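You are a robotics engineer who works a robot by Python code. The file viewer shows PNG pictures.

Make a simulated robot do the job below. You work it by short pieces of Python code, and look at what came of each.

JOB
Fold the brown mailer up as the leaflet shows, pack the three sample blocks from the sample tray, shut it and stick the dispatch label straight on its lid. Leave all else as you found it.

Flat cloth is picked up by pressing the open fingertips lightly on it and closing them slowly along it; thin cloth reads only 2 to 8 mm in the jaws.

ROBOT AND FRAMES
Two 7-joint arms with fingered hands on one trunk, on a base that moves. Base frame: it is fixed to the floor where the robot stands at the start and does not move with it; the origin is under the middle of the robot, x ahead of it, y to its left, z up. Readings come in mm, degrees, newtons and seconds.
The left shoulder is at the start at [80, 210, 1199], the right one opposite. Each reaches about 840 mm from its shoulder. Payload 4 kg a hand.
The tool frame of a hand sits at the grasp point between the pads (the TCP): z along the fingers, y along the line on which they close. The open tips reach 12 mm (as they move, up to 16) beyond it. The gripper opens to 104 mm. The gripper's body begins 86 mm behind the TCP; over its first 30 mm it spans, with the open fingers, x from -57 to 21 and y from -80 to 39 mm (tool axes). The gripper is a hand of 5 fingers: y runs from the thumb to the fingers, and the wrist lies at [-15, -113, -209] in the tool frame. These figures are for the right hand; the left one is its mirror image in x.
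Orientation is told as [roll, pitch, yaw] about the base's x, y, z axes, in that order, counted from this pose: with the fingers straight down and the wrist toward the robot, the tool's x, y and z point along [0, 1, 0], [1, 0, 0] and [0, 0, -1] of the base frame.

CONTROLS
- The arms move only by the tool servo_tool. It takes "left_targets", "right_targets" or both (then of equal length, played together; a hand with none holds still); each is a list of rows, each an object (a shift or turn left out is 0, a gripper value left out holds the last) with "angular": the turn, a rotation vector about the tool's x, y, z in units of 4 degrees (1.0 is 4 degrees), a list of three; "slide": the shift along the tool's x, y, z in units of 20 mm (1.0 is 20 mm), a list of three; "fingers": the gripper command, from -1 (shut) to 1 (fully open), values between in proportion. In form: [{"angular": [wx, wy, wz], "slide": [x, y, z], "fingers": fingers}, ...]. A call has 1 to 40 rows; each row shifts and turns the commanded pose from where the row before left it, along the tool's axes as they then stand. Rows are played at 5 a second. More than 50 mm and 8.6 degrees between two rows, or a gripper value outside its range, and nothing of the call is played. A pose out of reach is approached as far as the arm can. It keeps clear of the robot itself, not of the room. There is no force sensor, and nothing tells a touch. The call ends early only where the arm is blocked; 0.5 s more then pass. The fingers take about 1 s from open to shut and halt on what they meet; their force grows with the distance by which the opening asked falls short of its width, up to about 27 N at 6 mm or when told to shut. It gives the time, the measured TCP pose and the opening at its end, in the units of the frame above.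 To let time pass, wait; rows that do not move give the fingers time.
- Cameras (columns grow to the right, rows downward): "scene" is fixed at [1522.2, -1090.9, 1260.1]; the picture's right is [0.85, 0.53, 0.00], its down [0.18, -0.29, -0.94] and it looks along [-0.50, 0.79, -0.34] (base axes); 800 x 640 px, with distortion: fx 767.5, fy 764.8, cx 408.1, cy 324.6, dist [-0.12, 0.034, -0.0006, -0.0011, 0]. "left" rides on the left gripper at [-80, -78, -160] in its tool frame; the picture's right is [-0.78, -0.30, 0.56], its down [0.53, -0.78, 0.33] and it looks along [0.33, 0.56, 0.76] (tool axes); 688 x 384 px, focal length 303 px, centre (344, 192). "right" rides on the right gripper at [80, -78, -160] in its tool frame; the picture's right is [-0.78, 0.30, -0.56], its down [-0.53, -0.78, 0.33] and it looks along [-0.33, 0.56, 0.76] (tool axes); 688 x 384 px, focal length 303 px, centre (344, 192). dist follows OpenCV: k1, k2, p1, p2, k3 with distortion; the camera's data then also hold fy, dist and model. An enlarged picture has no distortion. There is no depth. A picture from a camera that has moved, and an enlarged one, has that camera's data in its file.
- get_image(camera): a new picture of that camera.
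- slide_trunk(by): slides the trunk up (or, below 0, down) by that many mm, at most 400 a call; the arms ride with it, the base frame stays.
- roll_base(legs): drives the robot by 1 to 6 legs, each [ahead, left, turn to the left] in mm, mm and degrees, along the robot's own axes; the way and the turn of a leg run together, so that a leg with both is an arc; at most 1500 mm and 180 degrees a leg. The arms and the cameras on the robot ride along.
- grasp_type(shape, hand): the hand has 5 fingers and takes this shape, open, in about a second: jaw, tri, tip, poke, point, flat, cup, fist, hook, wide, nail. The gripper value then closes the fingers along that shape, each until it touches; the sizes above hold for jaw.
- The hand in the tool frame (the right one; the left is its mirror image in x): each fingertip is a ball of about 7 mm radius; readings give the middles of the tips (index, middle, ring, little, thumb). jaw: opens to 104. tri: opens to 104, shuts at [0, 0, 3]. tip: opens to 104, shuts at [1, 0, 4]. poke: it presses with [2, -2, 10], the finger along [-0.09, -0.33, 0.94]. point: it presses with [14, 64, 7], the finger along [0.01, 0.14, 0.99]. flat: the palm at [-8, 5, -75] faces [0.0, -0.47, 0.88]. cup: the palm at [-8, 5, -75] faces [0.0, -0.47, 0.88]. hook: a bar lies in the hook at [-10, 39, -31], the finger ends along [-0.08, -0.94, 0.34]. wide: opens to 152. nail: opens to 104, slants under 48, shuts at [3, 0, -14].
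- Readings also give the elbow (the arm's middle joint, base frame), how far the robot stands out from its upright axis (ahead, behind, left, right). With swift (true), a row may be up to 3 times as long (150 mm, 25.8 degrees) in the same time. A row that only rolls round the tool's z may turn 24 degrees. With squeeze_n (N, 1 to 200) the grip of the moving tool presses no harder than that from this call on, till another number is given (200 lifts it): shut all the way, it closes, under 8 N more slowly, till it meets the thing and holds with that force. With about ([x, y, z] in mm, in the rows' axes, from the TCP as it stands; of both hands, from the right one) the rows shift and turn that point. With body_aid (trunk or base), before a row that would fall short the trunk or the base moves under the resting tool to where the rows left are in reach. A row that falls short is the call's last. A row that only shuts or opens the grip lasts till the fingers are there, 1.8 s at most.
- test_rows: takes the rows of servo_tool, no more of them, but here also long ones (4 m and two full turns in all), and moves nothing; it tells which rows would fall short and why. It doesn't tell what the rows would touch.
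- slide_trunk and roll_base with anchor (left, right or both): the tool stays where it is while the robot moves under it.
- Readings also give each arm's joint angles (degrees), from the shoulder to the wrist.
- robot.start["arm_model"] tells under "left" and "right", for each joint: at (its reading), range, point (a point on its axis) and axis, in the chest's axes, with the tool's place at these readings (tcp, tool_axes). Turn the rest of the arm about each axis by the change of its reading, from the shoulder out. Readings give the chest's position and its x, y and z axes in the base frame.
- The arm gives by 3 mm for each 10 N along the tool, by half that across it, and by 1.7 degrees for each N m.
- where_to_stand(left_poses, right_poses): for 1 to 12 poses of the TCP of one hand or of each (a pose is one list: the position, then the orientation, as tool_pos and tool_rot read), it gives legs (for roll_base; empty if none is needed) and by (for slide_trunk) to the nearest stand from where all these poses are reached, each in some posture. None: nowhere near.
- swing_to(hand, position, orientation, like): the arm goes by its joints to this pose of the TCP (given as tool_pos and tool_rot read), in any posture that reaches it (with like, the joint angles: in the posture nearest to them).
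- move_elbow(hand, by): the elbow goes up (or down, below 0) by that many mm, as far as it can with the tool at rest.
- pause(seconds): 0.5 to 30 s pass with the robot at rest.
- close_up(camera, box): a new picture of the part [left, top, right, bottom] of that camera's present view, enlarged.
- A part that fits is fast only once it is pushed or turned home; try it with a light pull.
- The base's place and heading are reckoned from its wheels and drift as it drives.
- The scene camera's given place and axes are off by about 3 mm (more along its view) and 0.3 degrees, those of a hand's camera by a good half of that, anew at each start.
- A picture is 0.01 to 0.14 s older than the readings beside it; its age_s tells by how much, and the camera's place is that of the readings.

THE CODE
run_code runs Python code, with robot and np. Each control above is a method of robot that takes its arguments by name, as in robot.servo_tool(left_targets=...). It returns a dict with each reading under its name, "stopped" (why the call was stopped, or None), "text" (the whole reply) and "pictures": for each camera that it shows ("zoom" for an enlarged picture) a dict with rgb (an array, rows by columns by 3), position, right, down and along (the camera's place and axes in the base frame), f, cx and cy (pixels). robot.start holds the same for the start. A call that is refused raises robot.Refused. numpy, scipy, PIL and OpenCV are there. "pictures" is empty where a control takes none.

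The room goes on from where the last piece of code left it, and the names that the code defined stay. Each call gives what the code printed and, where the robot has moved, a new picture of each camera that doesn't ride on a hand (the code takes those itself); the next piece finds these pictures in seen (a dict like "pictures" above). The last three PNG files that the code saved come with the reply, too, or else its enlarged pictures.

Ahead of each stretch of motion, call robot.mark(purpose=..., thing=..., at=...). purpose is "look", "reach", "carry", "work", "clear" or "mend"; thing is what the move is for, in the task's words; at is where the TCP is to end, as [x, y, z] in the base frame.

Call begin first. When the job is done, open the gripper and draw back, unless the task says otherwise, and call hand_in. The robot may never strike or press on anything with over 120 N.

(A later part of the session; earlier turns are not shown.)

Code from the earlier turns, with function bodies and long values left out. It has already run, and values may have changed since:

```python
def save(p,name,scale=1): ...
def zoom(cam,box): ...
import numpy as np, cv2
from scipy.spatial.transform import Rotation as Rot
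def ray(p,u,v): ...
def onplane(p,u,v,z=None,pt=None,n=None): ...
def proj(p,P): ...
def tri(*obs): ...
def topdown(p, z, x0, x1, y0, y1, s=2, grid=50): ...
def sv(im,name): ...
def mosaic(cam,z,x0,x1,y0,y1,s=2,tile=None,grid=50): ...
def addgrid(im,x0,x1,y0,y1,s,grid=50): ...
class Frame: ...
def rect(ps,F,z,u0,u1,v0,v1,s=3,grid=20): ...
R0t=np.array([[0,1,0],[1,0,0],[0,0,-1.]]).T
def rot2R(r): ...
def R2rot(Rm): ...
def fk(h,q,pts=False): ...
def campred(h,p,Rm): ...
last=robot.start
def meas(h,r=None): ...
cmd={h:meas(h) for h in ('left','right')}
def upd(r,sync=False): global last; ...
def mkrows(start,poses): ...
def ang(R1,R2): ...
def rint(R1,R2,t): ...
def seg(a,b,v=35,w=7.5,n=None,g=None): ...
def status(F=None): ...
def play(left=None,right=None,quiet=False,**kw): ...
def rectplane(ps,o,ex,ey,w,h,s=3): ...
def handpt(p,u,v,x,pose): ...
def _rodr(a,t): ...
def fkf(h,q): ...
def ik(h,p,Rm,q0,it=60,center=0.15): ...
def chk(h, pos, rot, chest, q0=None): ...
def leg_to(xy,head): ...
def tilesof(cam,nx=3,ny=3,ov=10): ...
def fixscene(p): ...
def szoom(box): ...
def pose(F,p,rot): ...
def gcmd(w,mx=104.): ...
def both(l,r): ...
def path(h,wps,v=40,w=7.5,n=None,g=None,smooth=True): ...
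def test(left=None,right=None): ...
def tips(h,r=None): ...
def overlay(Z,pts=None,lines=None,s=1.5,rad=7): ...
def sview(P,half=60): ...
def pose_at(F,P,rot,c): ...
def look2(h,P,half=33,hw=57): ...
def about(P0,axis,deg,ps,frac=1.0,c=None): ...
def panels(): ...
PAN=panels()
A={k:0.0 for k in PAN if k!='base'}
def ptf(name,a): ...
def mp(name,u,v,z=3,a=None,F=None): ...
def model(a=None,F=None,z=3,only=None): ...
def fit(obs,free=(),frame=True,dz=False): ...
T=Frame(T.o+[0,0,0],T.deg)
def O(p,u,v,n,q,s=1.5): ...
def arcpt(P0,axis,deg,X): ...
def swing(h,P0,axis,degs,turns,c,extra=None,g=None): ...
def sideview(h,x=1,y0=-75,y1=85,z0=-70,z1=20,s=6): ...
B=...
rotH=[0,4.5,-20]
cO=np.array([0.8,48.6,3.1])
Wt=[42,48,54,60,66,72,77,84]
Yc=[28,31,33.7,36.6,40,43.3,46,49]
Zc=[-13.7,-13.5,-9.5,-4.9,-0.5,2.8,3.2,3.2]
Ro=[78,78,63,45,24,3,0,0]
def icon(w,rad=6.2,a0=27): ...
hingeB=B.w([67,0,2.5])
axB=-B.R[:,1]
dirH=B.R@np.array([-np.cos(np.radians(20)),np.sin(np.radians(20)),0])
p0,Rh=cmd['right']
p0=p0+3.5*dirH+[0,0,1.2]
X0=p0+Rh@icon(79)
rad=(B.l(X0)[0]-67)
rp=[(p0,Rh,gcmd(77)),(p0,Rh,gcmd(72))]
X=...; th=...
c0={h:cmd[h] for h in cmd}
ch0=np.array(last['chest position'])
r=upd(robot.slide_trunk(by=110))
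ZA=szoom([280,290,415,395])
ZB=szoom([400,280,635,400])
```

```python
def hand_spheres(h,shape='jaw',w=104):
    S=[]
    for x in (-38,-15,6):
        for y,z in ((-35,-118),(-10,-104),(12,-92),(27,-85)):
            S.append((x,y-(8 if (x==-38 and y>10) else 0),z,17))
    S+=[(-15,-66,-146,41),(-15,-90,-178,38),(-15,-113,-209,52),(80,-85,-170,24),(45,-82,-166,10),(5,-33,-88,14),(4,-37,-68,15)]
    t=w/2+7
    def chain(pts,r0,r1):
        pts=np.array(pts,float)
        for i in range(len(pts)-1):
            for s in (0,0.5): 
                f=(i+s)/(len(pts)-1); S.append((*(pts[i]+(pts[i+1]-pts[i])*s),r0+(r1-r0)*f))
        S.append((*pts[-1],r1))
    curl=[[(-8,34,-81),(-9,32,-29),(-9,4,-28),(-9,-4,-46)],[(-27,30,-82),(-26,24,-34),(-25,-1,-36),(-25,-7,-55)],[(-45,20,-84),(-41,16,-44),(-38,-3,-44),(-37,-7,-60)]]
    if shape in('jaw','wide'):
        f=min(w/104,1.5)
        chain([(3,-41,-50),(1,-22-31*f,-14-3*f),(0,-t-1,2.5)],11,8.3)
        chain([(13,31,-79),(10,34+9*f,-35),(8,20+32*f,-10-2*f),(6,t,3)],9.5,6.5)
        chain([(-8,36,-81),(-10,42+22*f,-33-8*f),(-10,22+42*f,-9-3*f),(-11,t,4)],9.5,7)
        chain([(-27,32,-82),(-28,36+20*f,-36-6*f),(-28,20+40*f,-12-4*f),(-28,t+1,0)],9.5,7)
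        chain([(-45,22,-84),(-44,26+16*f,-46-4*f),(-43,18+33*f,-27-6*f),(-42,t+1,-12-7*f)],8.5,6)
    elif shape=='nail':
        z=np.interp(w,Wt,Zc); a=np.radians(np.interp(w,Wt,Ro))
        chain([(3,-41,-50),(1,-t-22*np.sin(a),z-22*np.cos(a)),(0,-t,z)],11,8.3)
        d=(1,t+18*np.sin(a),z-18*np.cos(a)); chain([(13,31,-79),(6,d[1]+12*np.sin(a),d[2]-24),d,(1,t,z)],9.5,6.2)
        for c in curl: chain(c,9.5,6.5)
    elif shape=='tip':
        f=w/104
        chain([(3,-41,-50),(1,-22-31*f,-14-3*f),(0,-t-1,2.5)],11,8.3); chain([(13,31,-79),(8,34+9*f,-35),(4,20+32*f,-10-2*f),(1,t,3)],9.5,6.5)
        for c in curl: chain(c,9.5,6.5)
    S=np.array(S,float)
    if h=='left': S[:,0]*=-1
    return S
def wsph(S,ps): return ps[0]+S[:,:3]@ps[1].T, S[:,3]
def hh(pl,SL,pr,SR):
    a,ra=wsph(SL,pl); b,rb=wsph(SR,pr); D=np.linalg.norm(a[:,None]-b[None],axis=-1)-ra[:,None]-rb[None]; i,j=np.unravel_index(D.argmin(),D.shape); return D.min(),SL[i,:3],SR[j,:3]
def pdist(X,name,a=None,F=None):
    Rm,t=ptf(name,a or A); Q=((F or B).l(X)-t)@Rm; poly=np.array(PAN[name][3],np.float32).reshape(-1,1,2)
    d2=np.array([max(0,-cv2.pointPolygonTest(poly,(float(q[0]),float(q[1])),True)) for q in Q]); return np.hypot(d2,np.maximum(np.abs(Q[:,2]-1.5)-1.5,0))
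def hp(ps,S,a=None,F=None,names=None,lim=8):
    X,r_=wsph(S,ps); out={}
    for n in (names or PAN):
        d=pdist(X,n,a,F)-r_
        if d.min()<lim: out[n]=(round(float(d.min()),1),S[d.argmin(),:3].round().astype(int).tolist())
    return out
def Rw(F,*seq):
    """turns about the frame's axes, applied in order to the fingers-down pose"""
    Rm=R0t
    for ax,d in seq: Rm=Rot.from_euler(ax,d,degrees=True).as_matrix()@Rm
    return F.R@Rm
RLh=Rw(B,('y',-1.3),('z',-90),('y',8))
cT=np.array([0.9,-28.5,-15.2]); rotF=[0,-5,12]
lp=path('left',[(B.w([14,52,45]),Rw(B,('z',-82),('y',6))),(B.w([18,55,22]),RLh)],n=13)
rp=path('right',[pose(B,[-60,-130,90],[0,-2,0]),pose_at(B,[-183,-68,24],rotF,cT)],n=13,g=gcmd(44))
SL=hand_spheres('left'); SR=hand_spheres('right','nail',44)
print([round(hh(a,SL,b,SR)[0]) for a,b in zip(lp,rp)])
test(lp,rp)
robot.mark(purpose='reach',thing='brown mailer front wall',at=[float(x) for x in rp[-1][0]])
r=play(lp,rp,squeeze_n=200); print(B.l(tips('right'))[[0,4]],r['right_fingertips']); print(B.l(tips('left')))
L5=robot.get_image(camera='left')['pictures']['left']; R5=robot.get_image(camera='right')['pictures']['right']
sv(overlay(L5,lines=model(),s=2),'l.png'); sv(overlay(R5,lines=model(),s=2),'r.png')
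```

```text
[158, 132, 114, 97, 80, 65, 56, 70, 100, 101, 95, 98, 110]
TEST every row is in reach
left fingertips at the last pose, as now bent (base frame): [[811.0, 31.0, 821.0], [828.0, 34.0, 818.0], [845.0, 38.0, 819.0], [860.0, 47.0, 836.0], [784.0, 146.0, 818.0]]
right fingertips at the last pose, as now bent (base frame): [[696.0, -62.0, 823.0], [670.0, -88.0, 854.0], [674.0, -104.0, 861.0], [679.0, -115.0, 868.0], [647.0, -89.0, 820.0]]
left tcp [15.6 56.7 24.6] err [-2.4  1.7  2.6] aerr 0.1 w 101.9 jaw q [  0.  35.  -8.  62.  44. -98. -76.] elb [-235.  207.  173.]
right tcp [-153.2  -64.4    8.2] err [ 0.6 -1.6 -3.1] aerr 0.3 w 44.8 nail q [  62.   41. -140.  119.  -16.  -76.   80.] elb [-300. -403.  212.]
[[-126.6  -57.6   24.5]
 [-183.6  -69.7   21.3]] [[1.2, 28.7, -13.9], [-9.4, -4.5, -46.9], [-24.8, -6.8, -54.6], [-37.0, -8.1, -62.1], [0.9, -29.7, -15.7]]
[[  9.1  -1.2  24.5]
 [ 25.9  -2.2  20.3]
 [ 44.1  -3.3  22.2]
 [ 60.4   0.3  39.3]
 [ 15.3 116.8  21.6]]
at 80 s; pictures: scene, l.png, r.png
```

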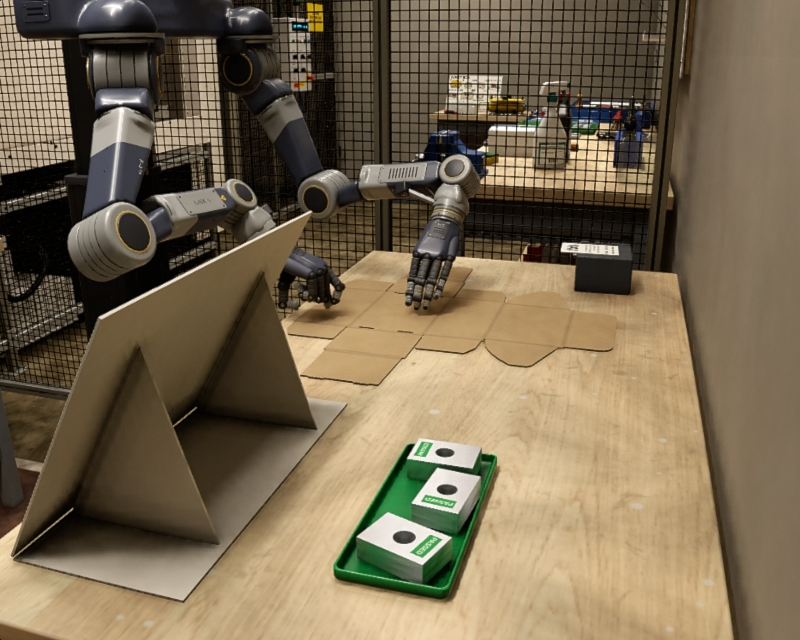

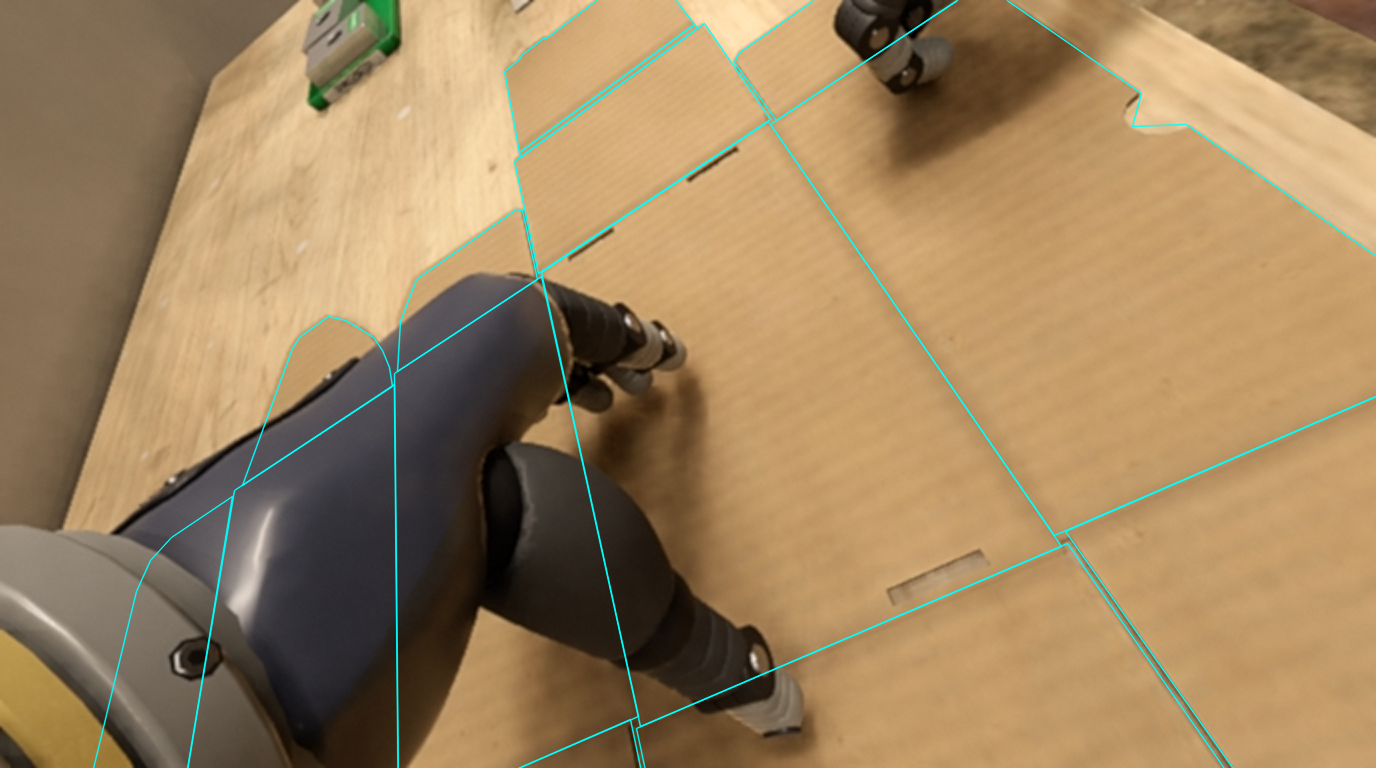

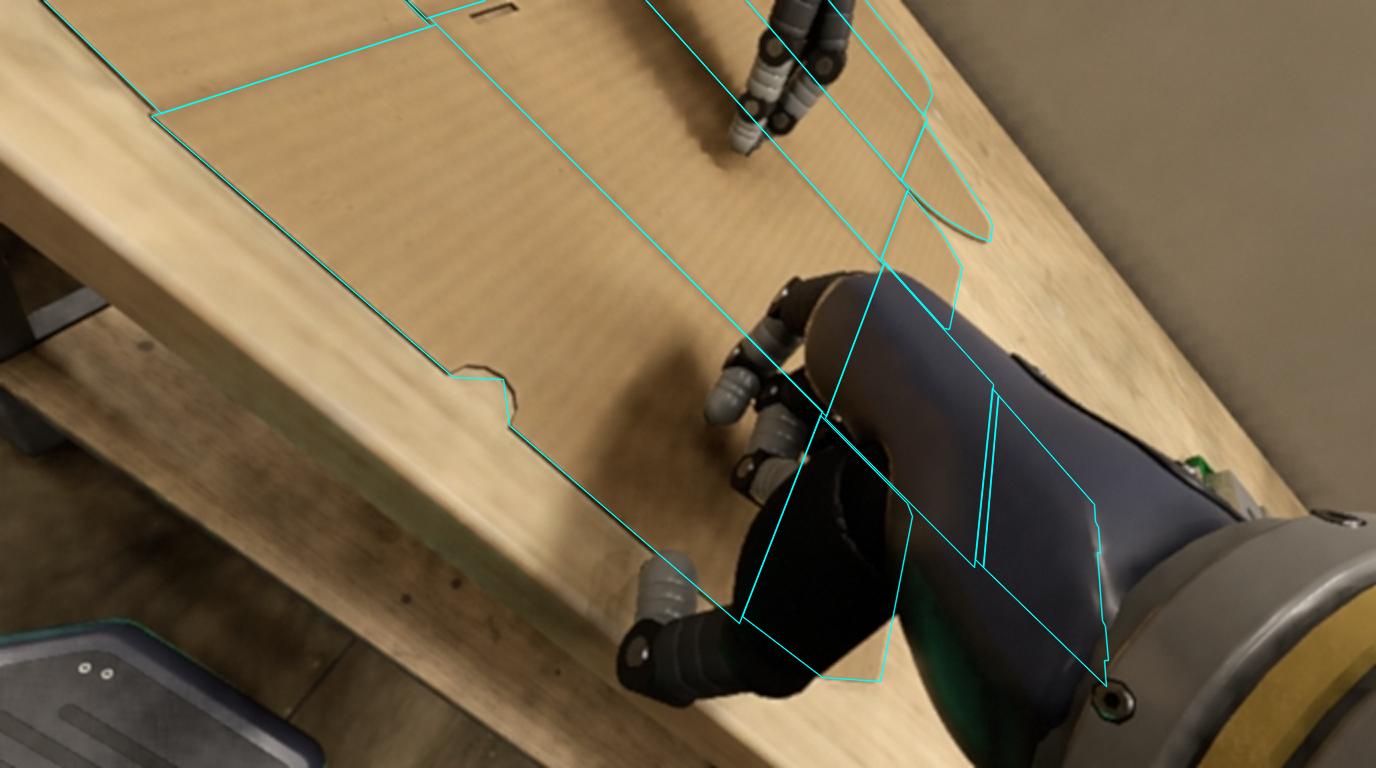

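```python
cmd['left']=(cmd['left'][0]+T.R@np.array([-1.5,2.4,1.3]),cmd['left'][1]); cmd['right']=(cmd['right'][0]+T.R@np.array([0.7,-1.5,-1.8]),cmd['right'][1])
cT=np.array([0.9,-29.5,-15.4])
lp=path('left',[(B.w([17,56,16]),RLh),(B.w([17,56,11]),RLh)],n=4,v=10)
rp=path('right',[pose_at(B,[-182,-69,12],rotF,cT),pose_at(B,[-181,-69,9],rotF,cT)],n=4,v=10)
r=play(lp,rp); print(B.l(tips('right'))[[0,4]],r['right_fingertips']); print(B.l(tips('left')))
Zr=look2('right',tips('right')[4],40)
```

```text
left tcp [18.2 55.6 15.4] err [ 1.2 -0.4  4.4] aerr 1.0 w 101.7 jaw q [  0.  35.  -7.  60.  44. -96. -78.] elb [-234.  210.  171.]
right tcp [-150.2  -63.4   -1.6] err [0.6 0.1 2.2] aerr 0.3 w 44.8 nail q [  62.   41. -140.  117.  -16.  -74.   80.] elb [-302. -404.  210.]
[[-123.6  -56.6   14.7]
 [-180.6  -68.8   11.6]] [[1.2, 28.7, -13.9], [-9.4, -4.5, -46.9], [-24.8, -6.8, -54.6], [-37.0, -8.1, -62.1], [0.9, -29.7, -15.7]]
[[ 12.   -2.4  16.1]
 [ 28.   -5.   13.3]
 [ 47.   -4.3  14.1]
 [ 63.2  -0.4  31.2]
 [ 16.1 115.5  11.1]]
at 81 s; pictures: scene, t1.png, z1.png
```

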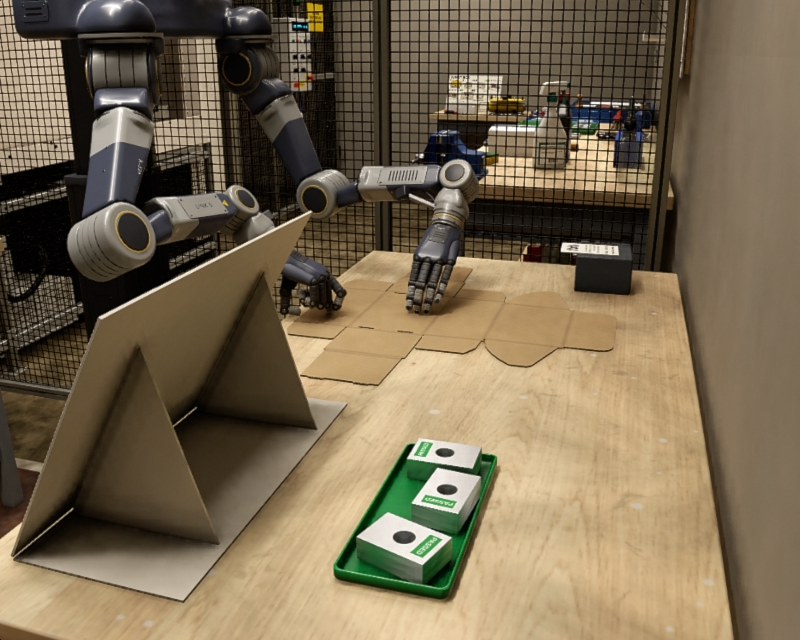

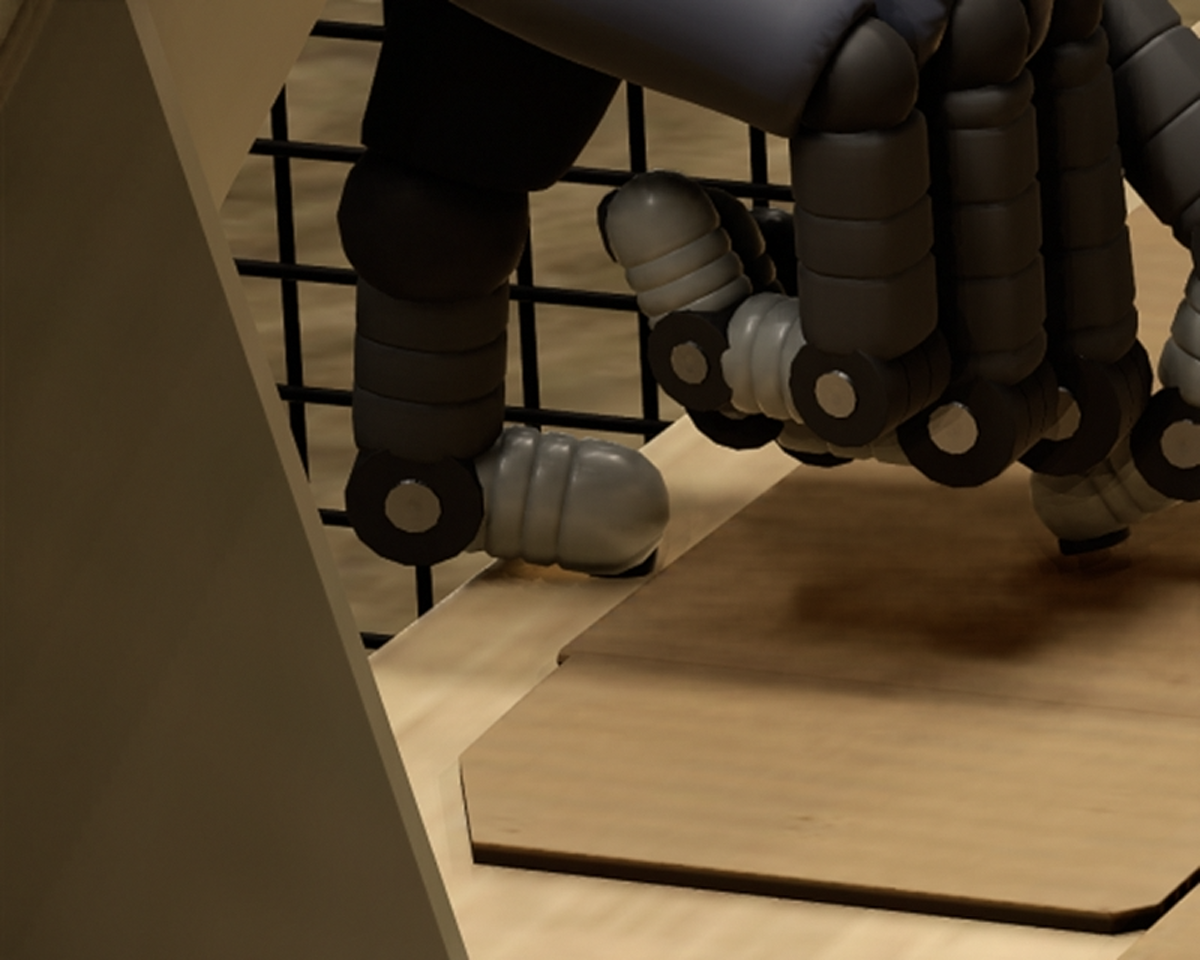

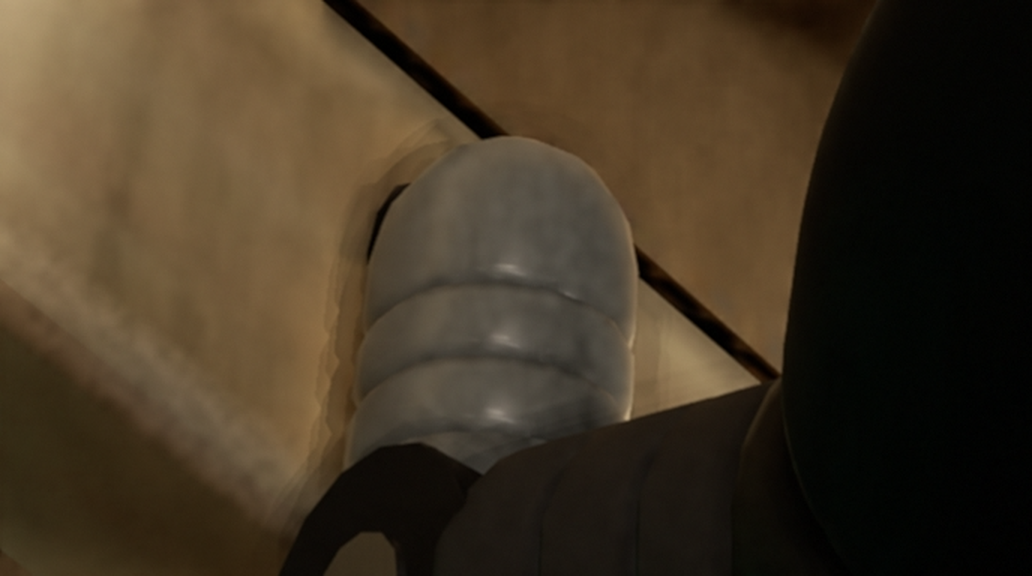

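```python
hingeF=B.w([-67,0,2.5]); axF=B.R[:,1]
cPT=np.array([0.9,-19.5,-7.0])
p0,Rh=cmd['right']; X0=p0+Rh@cPT; print(B.l(X0))
rp=[(p0,Rh,gcmd(20))]
def fpt(th,r,v,hz=2.5): return B.w([-67-r*np.cos(np.radians(th)),v,hz+r*np.sin(np.radians(th))])
u0,v0,z0=B.l(X0); r0=-67-u0
for th,dr,dp in [(2,0.3,0),(5,0.6,0),(9,1,-2),(14,1.5,-5),(20,2,-9),(27,3,-13),(34,4,-17),(41,5,-21),(48,7,-25),(55,9,-28),(62,12,-30),(68,16,-30)]:
    R2=Rot.from_rotvec(axF*np.radians(dp)).as_matrix()@Rh
    rp.append((fpt(th,r0-dr,v0)-R2@cPT,R2,None))
print([round(hh(cmd['left'],SL,b,SR)[0]) for b in rp])
test(None,rp)
robot.mark(purpose='work',thing='brown mailer front wall',at=[float(x) for x in rp[-1][0]])
r=play(right=rp,squeeze_n=5); print(B.l(tips('right'))[[0,4]],r['right_fingertips'])
A['F']=68
Z=sview(B.w([-80,-40,60]),90); sv(overlay(Z,lines=model()),'t1.png')
L5=robot.get_image(camera='left')['pictures']['left']; R5=robot.get_image(camera='right')['pictures']['right']
sv(overlay(L5,lines=model(),s=2),'l.png'); sv(overlay(R5,lines=model(),s=2),'r.png')
```

```text
[-170.5  -66.8    1.5]
[106, 106, 107, 109, 111, 114, 115, 115, 114, 110, 106, 100, 94]
TEST every row is in reach
right fingertips at the last pose, as now bent (base frame): [[755.0, -45.0, 915.0], [718.0, -73.0, 924.0], [719.0, -90.0, 931.0], [720.0, -103.0, 937.0], [713.0, -70.0, 882.0]]
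left tcp [17.5 55.2 16.6] err [ 0.5 -0.8  5.6] aerr 1.0 w 95.0 jaw q [ -0.  35.  -7.  60.  44. -96. -78.] elb [-234.  210.  171.]
right tcp [-79.7 -64.4  89.2] err [ 0.4 -0.9  0.2] aerr 0.3 w 19.8 nail q [  58.   43. -142.  118.  -47.  -79.   88.] elb [-283. -404.  218.]
[[ -74.1  -58.   109.6]
 [-103.1  -64.8   91.1]] [[3.1, 17.2, -13.5], [-8.6, -3.3, -47.7], [-25.0, -7.3, -55.6], [-36.6, -7.8, -61.9], [3.6, -17.9, -14.9]]
at 87 s; pictures: scene, t1.png, l.png, r.png
```

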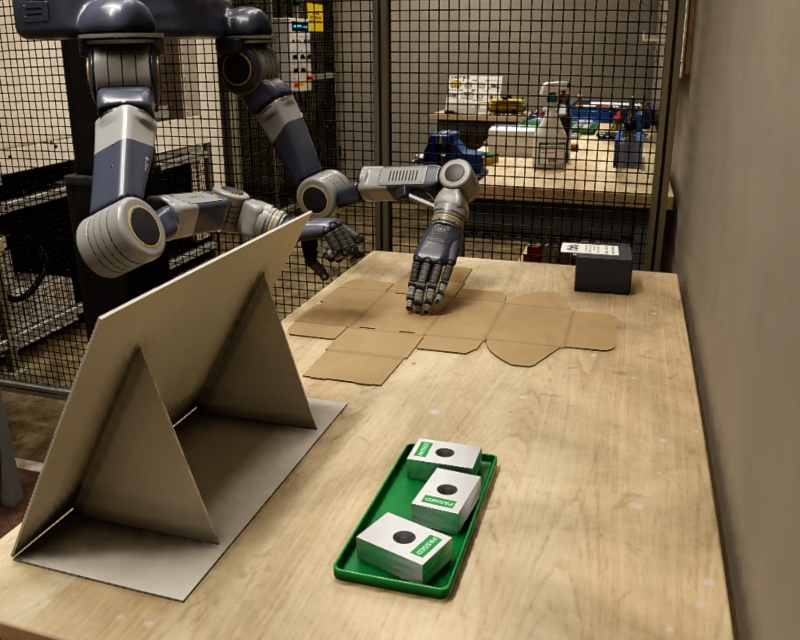

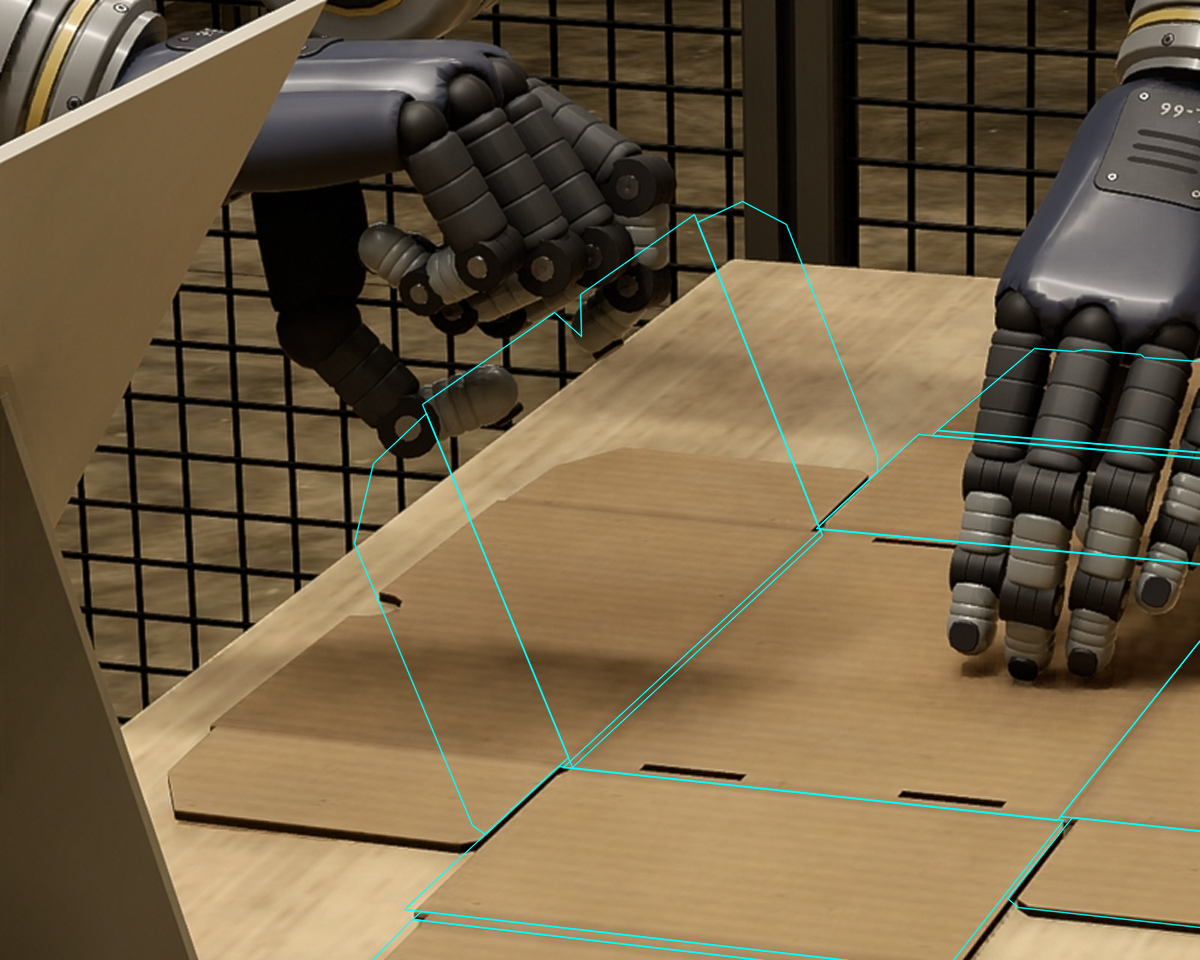

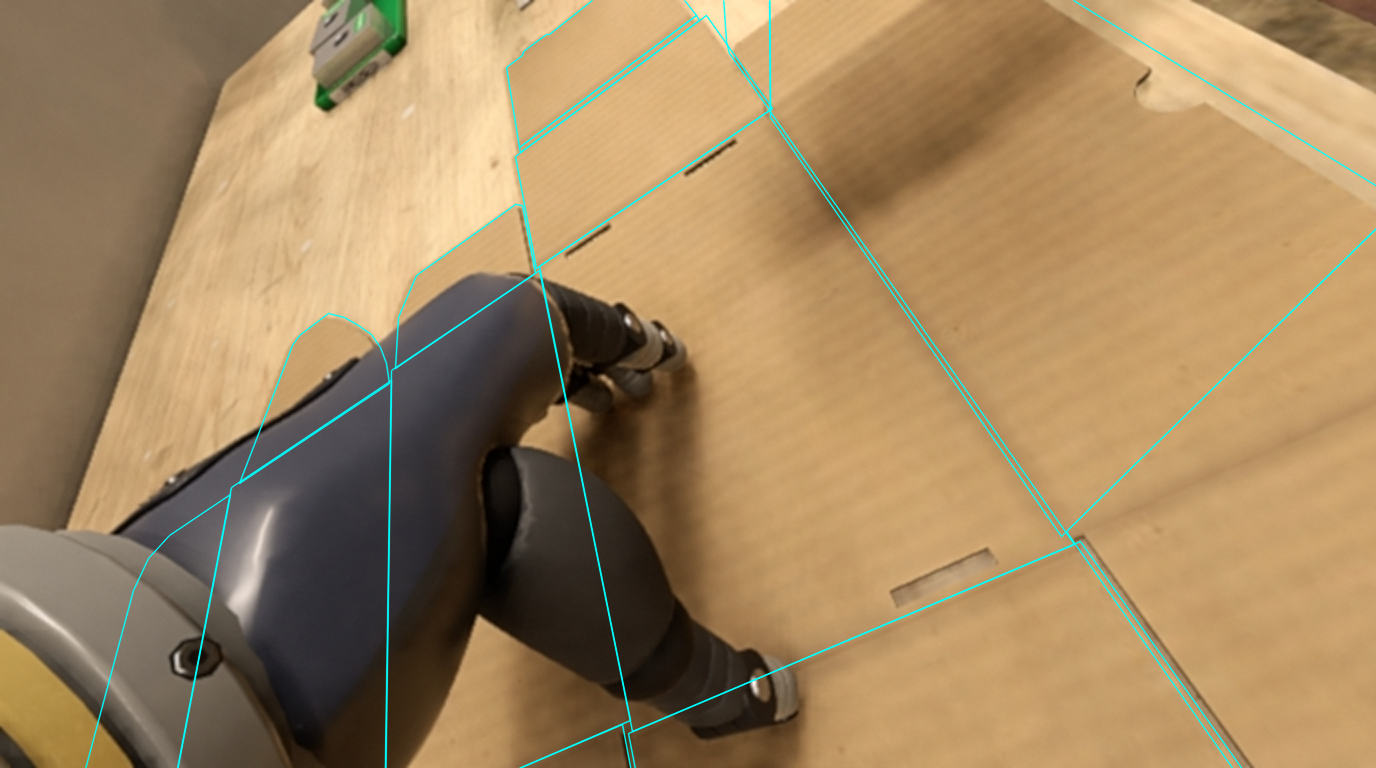

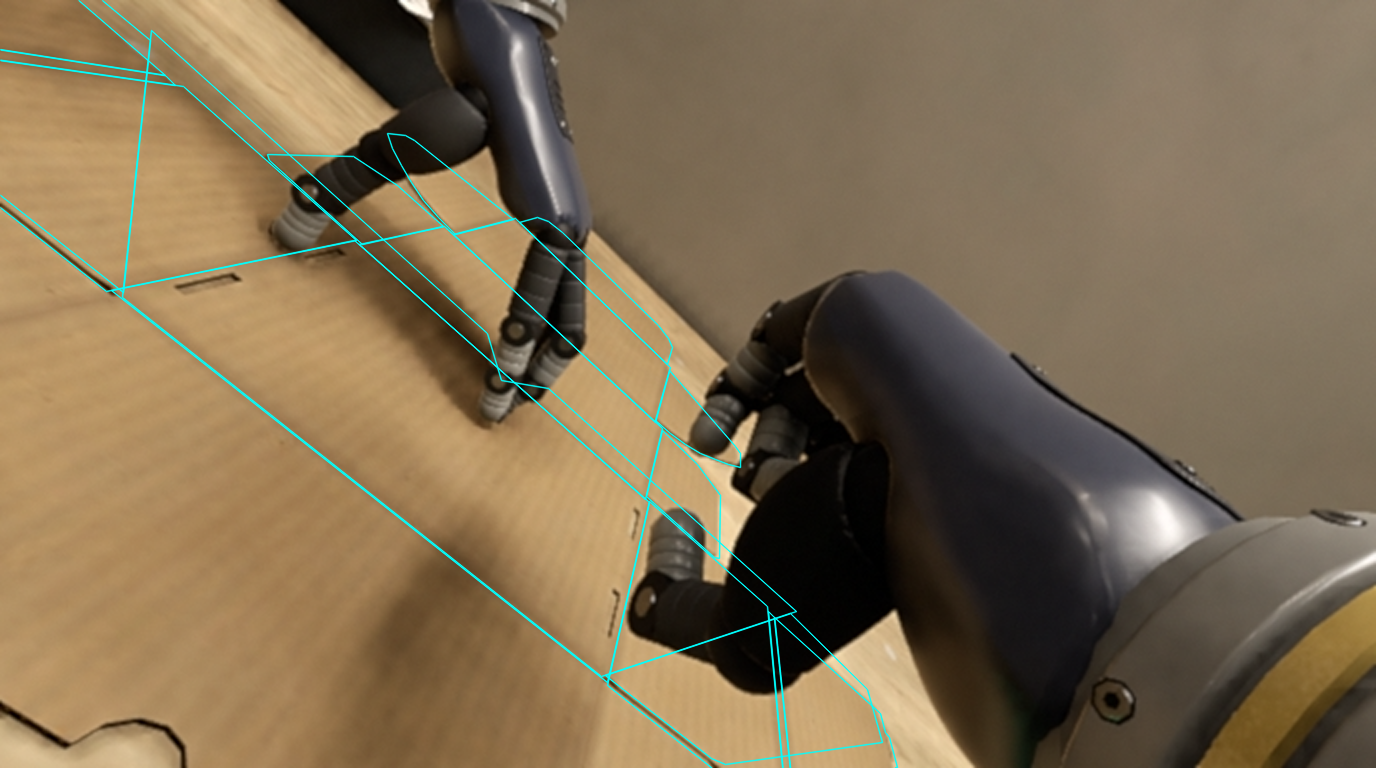

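```python
A['F']=0
ZA=szoom([280,290,415,395]); ZB=szoom([400,280,635,400])
sv(overlay(ZA,lines=model()),'t2.png'); 
c=proj(R5,B.w([-170,20,2]))[0]; print(c); save(zoom('right',[0,320,114,384]),'z1.png',2)
save(szoom([282,285,352,345]),'z2.png',1.5)
```

```text
[  1.8 365.3]
at 91 s; pictures: t2.png, z1.png, z2.png
```

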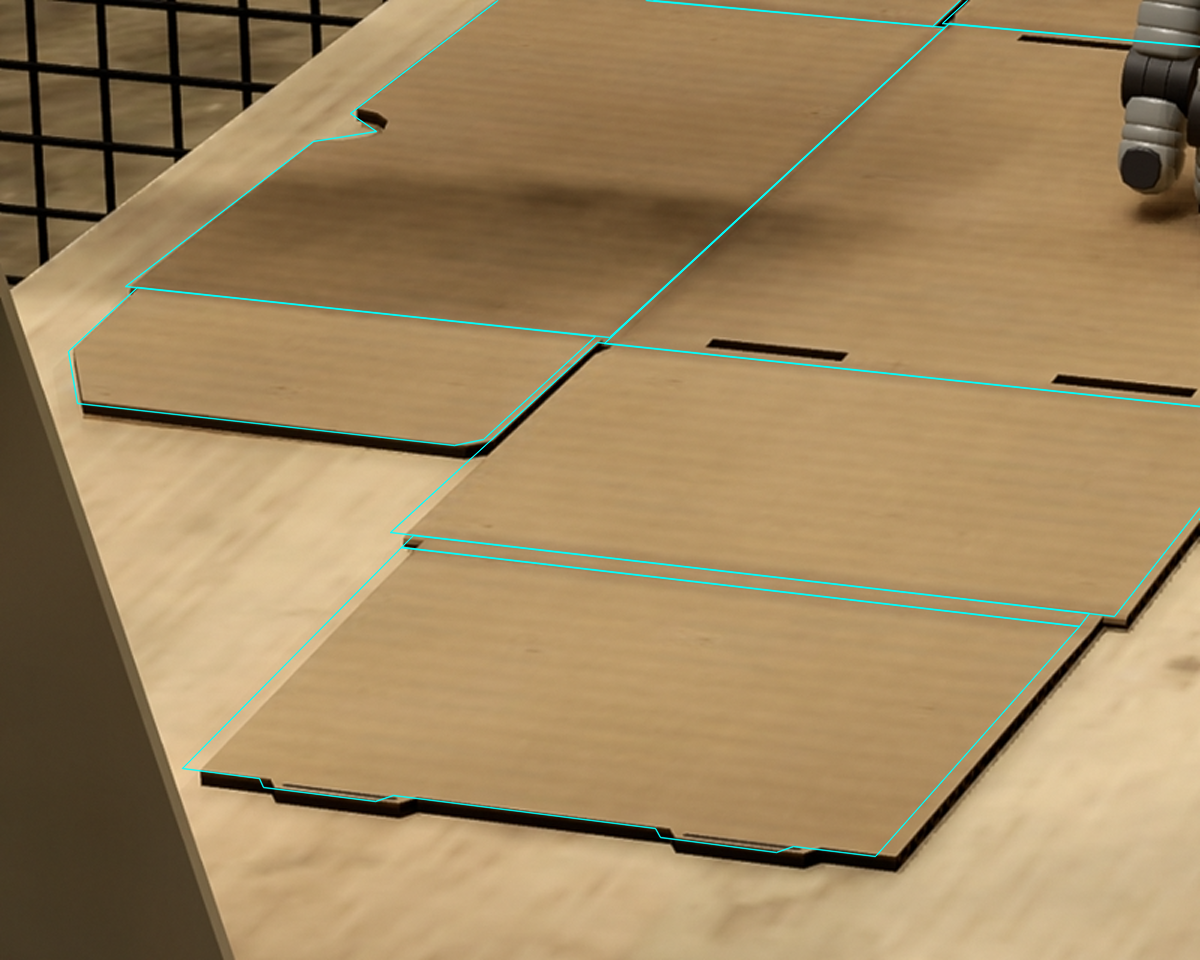

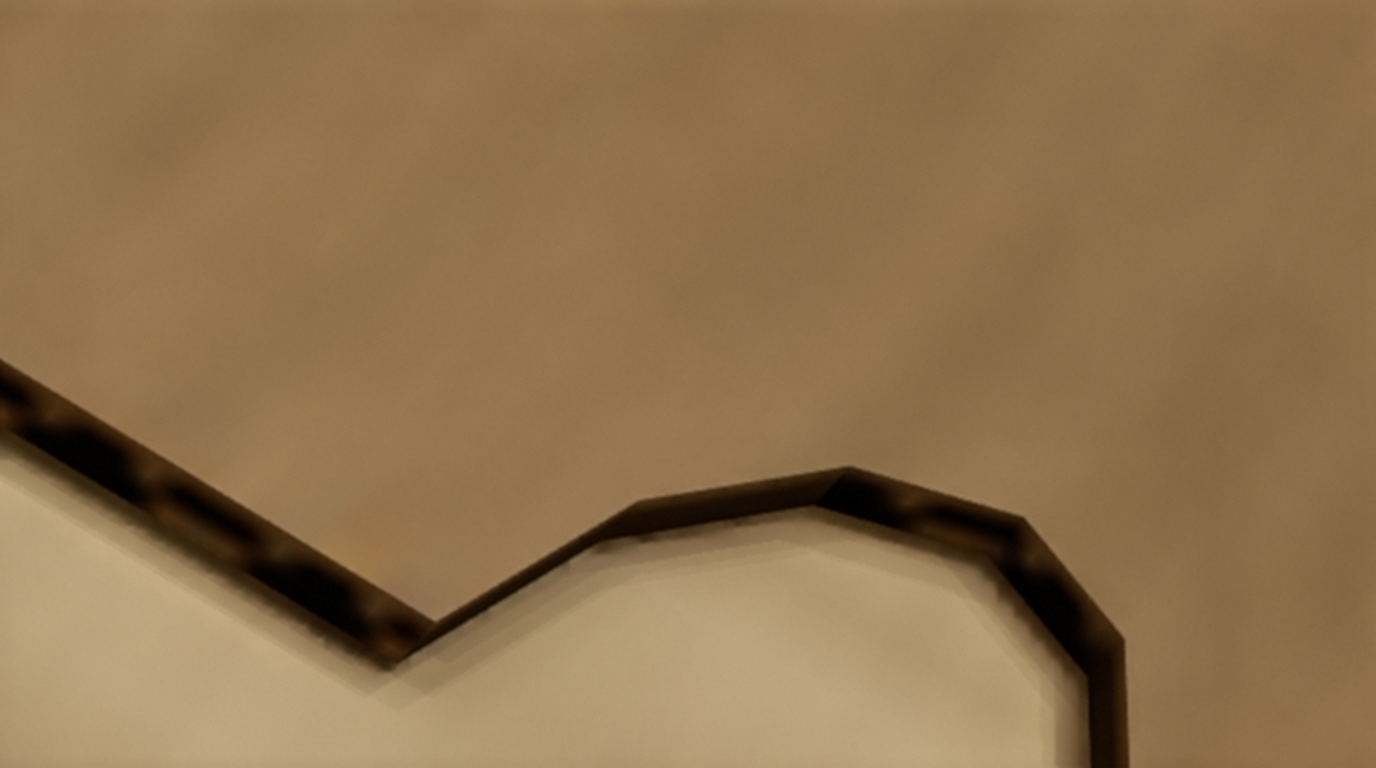

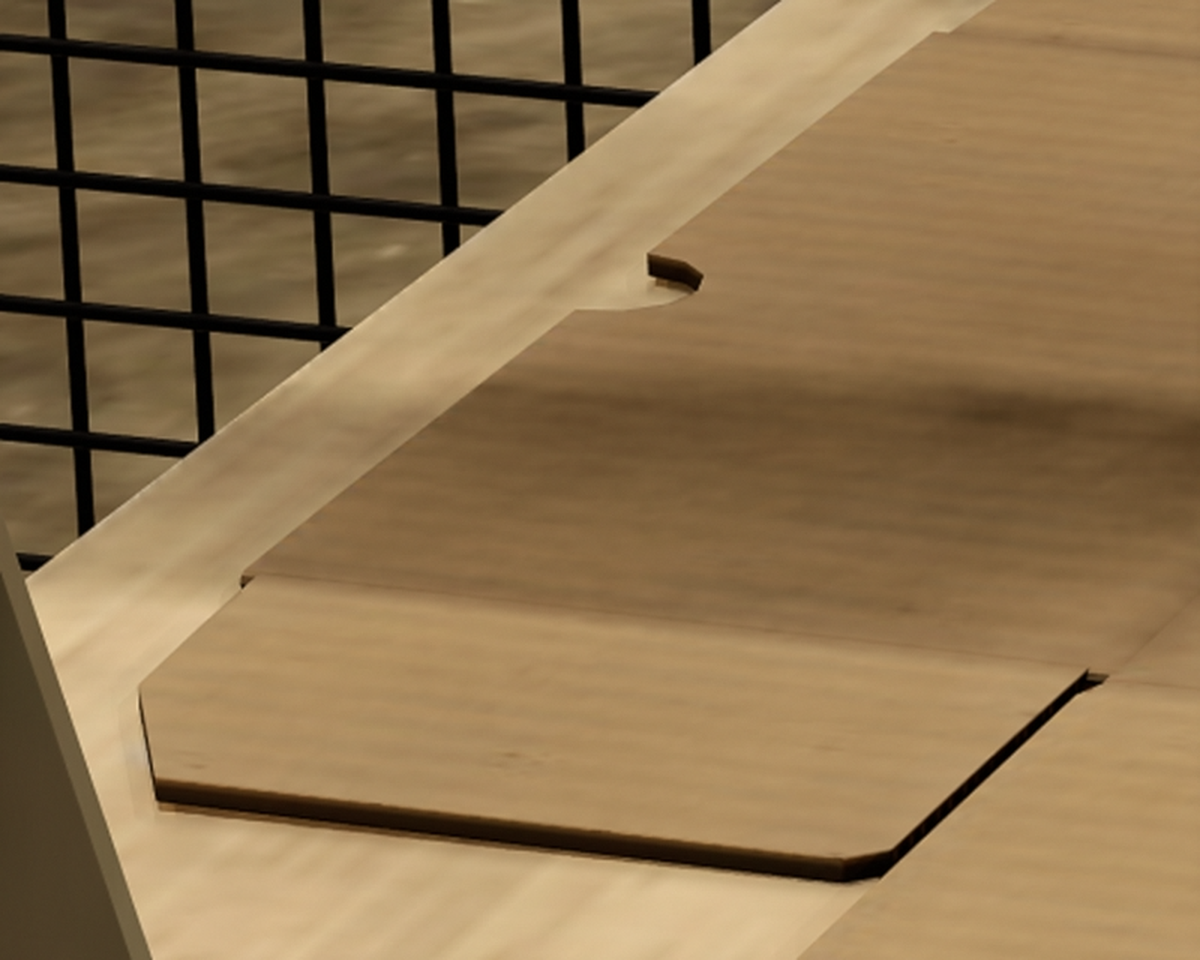

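```python
B,_=fit([O(ZA,201,771,'Ir',(-61,-319.5,3)),O(ZA,896,856,'Ir',(61,-319.5,3)),O(ZA,130,288,'F',(-170,-104.5,4)),O(ZA,404,538,'Sr',(-68.5,-211.5,3))])
cW=np.array([0.3,58.3,2.8]); rotP=[0,4.5,-22]
lp=path('left',[(cmd['left'][0]+[0,0,22],cmd['left'][1]),pose(B,[-55,50,45],[0,0,0])],n=14)
rp=path('right',[pose(B,[60,-140,70],[0,-12,-5]),pose_at(B,[290,-121,30],rotP,cW),pose_at(B,[298,-121,17],rotP,cW)],n=14,g=1)
SR=hand_spheres('right','nail',100)
print([round(hh(a,SL,b,SR)[0]) for a,b in zip(lp,rp)])
test(lp,rp)
robot.mark(purpose='mend',thing='brown mailer',at=[float(x) for x in rp[-1][0]])
r=play(lp,rp,squeeze_n=200); print(B.l(tips('right'))[[0,4]],r['right_fingertips']); print(r['left_fingertips'])
Zr=look2('right',tips('right')[0],45,90)
```

```text
fit [-2.1  0.1  0. ] turn -0.20 {} res [0.4 0.5 0.5 0.5]
[67, 69, 81, 98, 87, 92, 85, 77, 82, 99, 124, 144, 162, 173]
TEST every row is in reach
left fingertips at the last pose, as now bent (base frame): [[792.0, 71.0, 840.0], [788.0, 88.0, 839.0], [784.0, 105.0, 843.0], [777.0, 118.0, 862.0], [682.0, 43.0, 842.0]]
right fingertips at the last pose, as now bent (base frame): [[1084.0, 3.0, 835.0], [1065.0, -7.0, 871.0], [1061.0, -22.0, 879.0], [1060.0, -33.0, 885.0], [1050.0, 7.0, 839.0]]
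left tcp [-56.2  50.7  44.9] err [-1.2  0.7 -0.1] aerr 0.2 w 97.8 jaw q [-19.   2. -14. 109. -19. -80.  31.] elb [-399.  213.  124.]
right tcp [ 245.7 -101.1   25.2] err [ 1.5 -1.6  0.8] aerr 0.1 w 99.1 nail q [ -5.  68. -67.  19.  34. -55.  57.] elb [-117. -208.  307.]
[[ 299.  -122.9   17.6]
 [ 190.1  -78.4   29.1]] [[-0.2, 58.0, 3.2], [-8.6, -3.7, -46.2], [-25.0, -7.3, -55.6], [-36.6, -7.8, -61.9], [0.3, -60.2, 0.7]]
[[-6.4, 57.9, 2.3], [11.2, 59.7, 3.6], [28.6, 60.0, -0.2], [42.4, 56.9, -19.4], [0.2, -59.5, 0.4]]
at 100 s; pictures: scene, t1.png, z1.png
```

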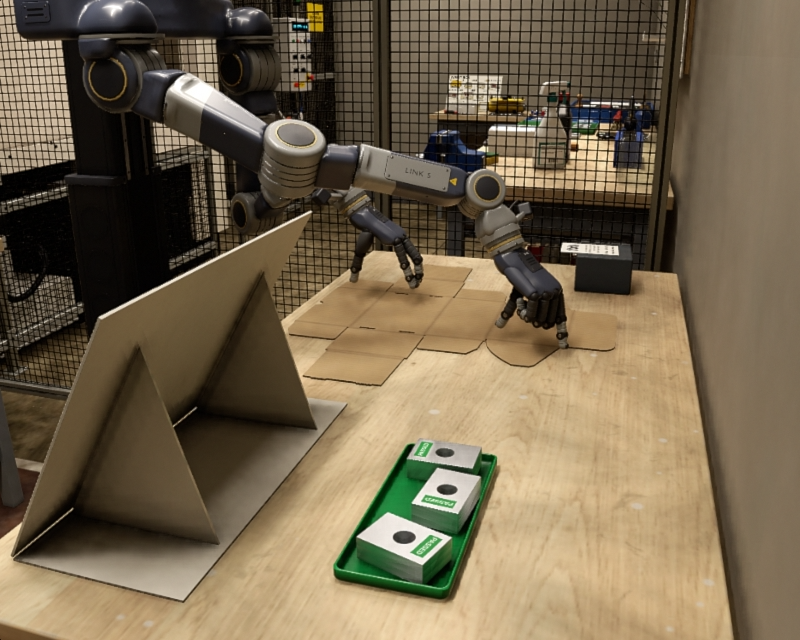

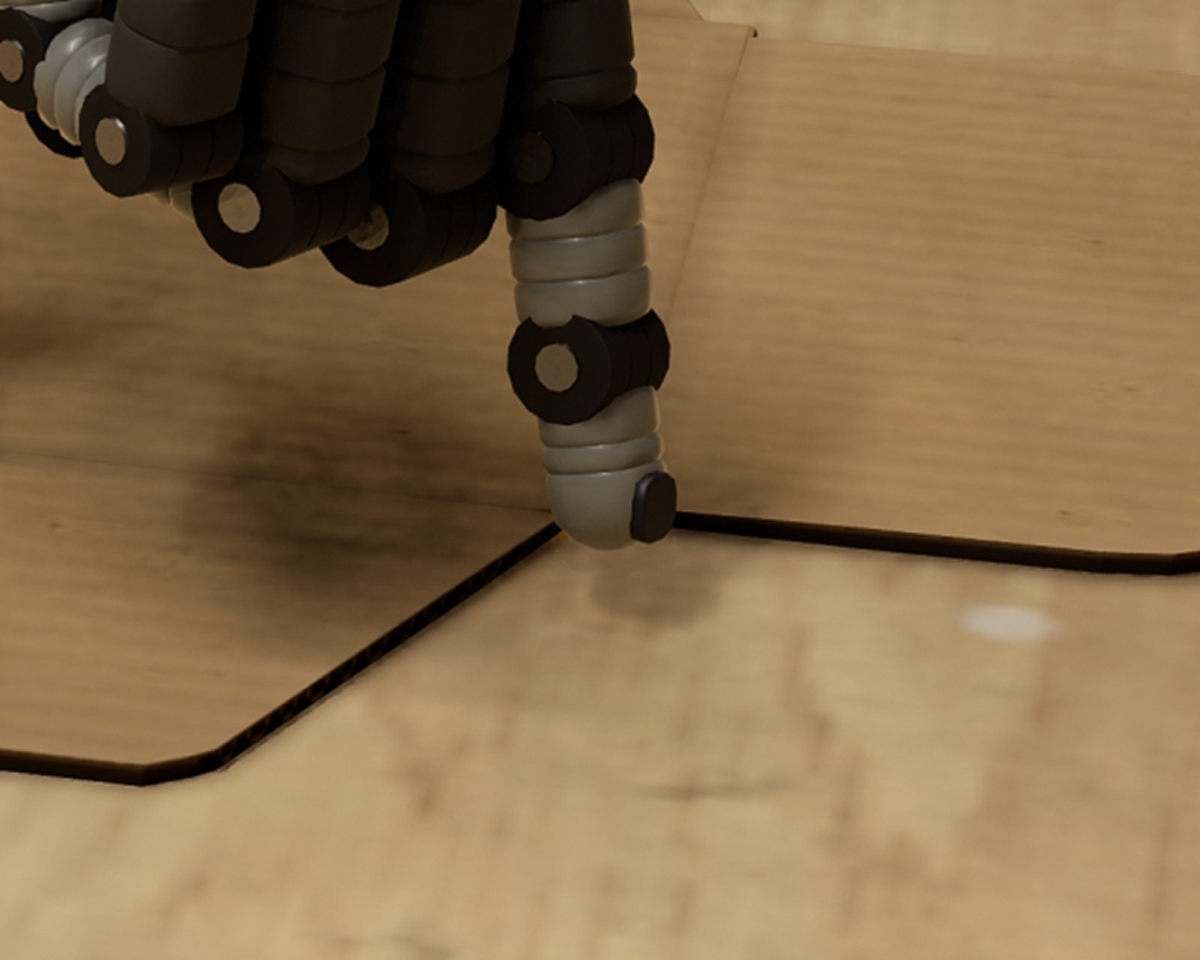

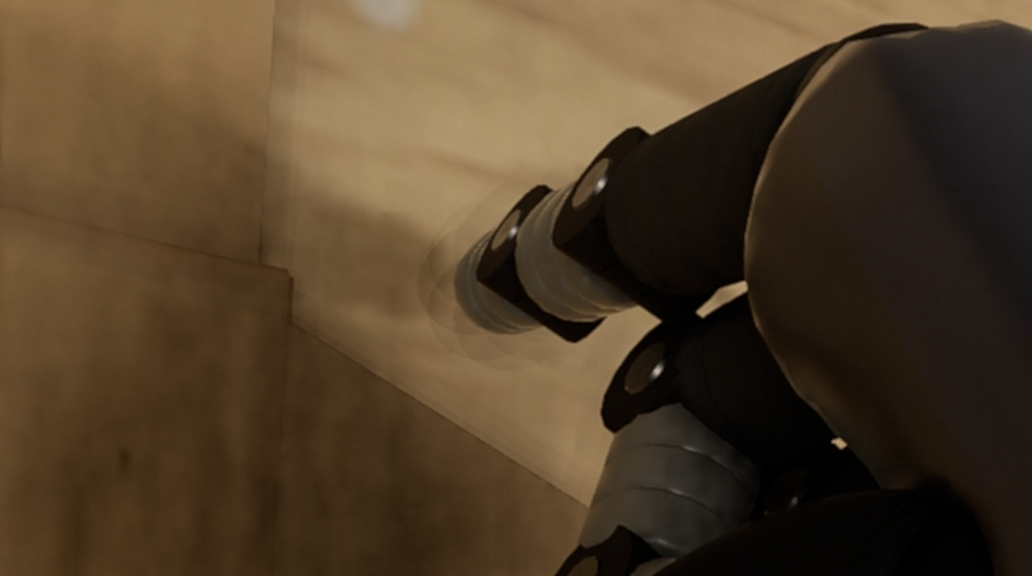

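```python
dP=np.array([-np.cos(np.radians(28)),np.sin(np.radians(28)),0])
s0=np.array([294,-120,6.8])
rp=path('right',[pose_at(B,s0+[1,0,4],rotP,cW),pose_at(B,s0,rotP,cW)],n=3,v=10)
rp+=[pose_at(B,s0+dP*d,rotP,cW)+(None,) for d in (4,10,18,27,36)]
robot.mark(purpose='work',thing='brown mailer',at=[float(x) for x in rp[-1][0]])
r=play(right=rp); print(B.l(tips('right'))[[0,4]],r['right_fingertips'])
Bp=Frame(B.w(dP*32),B.deg)
ZB=szoom([270,250,635,400]); sv(overlay(ZB,lines=model(F=Bp),s=1.8),'t2.png')
```

```text
left tcp [-56.3  50.7  44.9] err [-1.3  0.7 -0.1] aerr 0.3 w 97.8 jaw q [-19.   2. -14. 109. -19. -80.  31.] elb [-400.  216.  125.]
right tcp [208.  -84.6  14.3] err [-0.5 -2.9  0.1] aerr 0.6 w 96.6 nail q [  2.  63. -73.  36.  30. -62.  67.] elb [-127. -240.  287.]
[[ 259.7 -104.4    7.2]
 [ 152.4  -61.6   17.8]] [[1.2, 55.8, 3.2], [-8.6, -3.7, -46.2], [-25.0, -7.3, -55.6], [-36.6, -7.8, -61.9], [0.3, -60.2, 0.7]]
at 102 s; pictures: scene, t2.png
```

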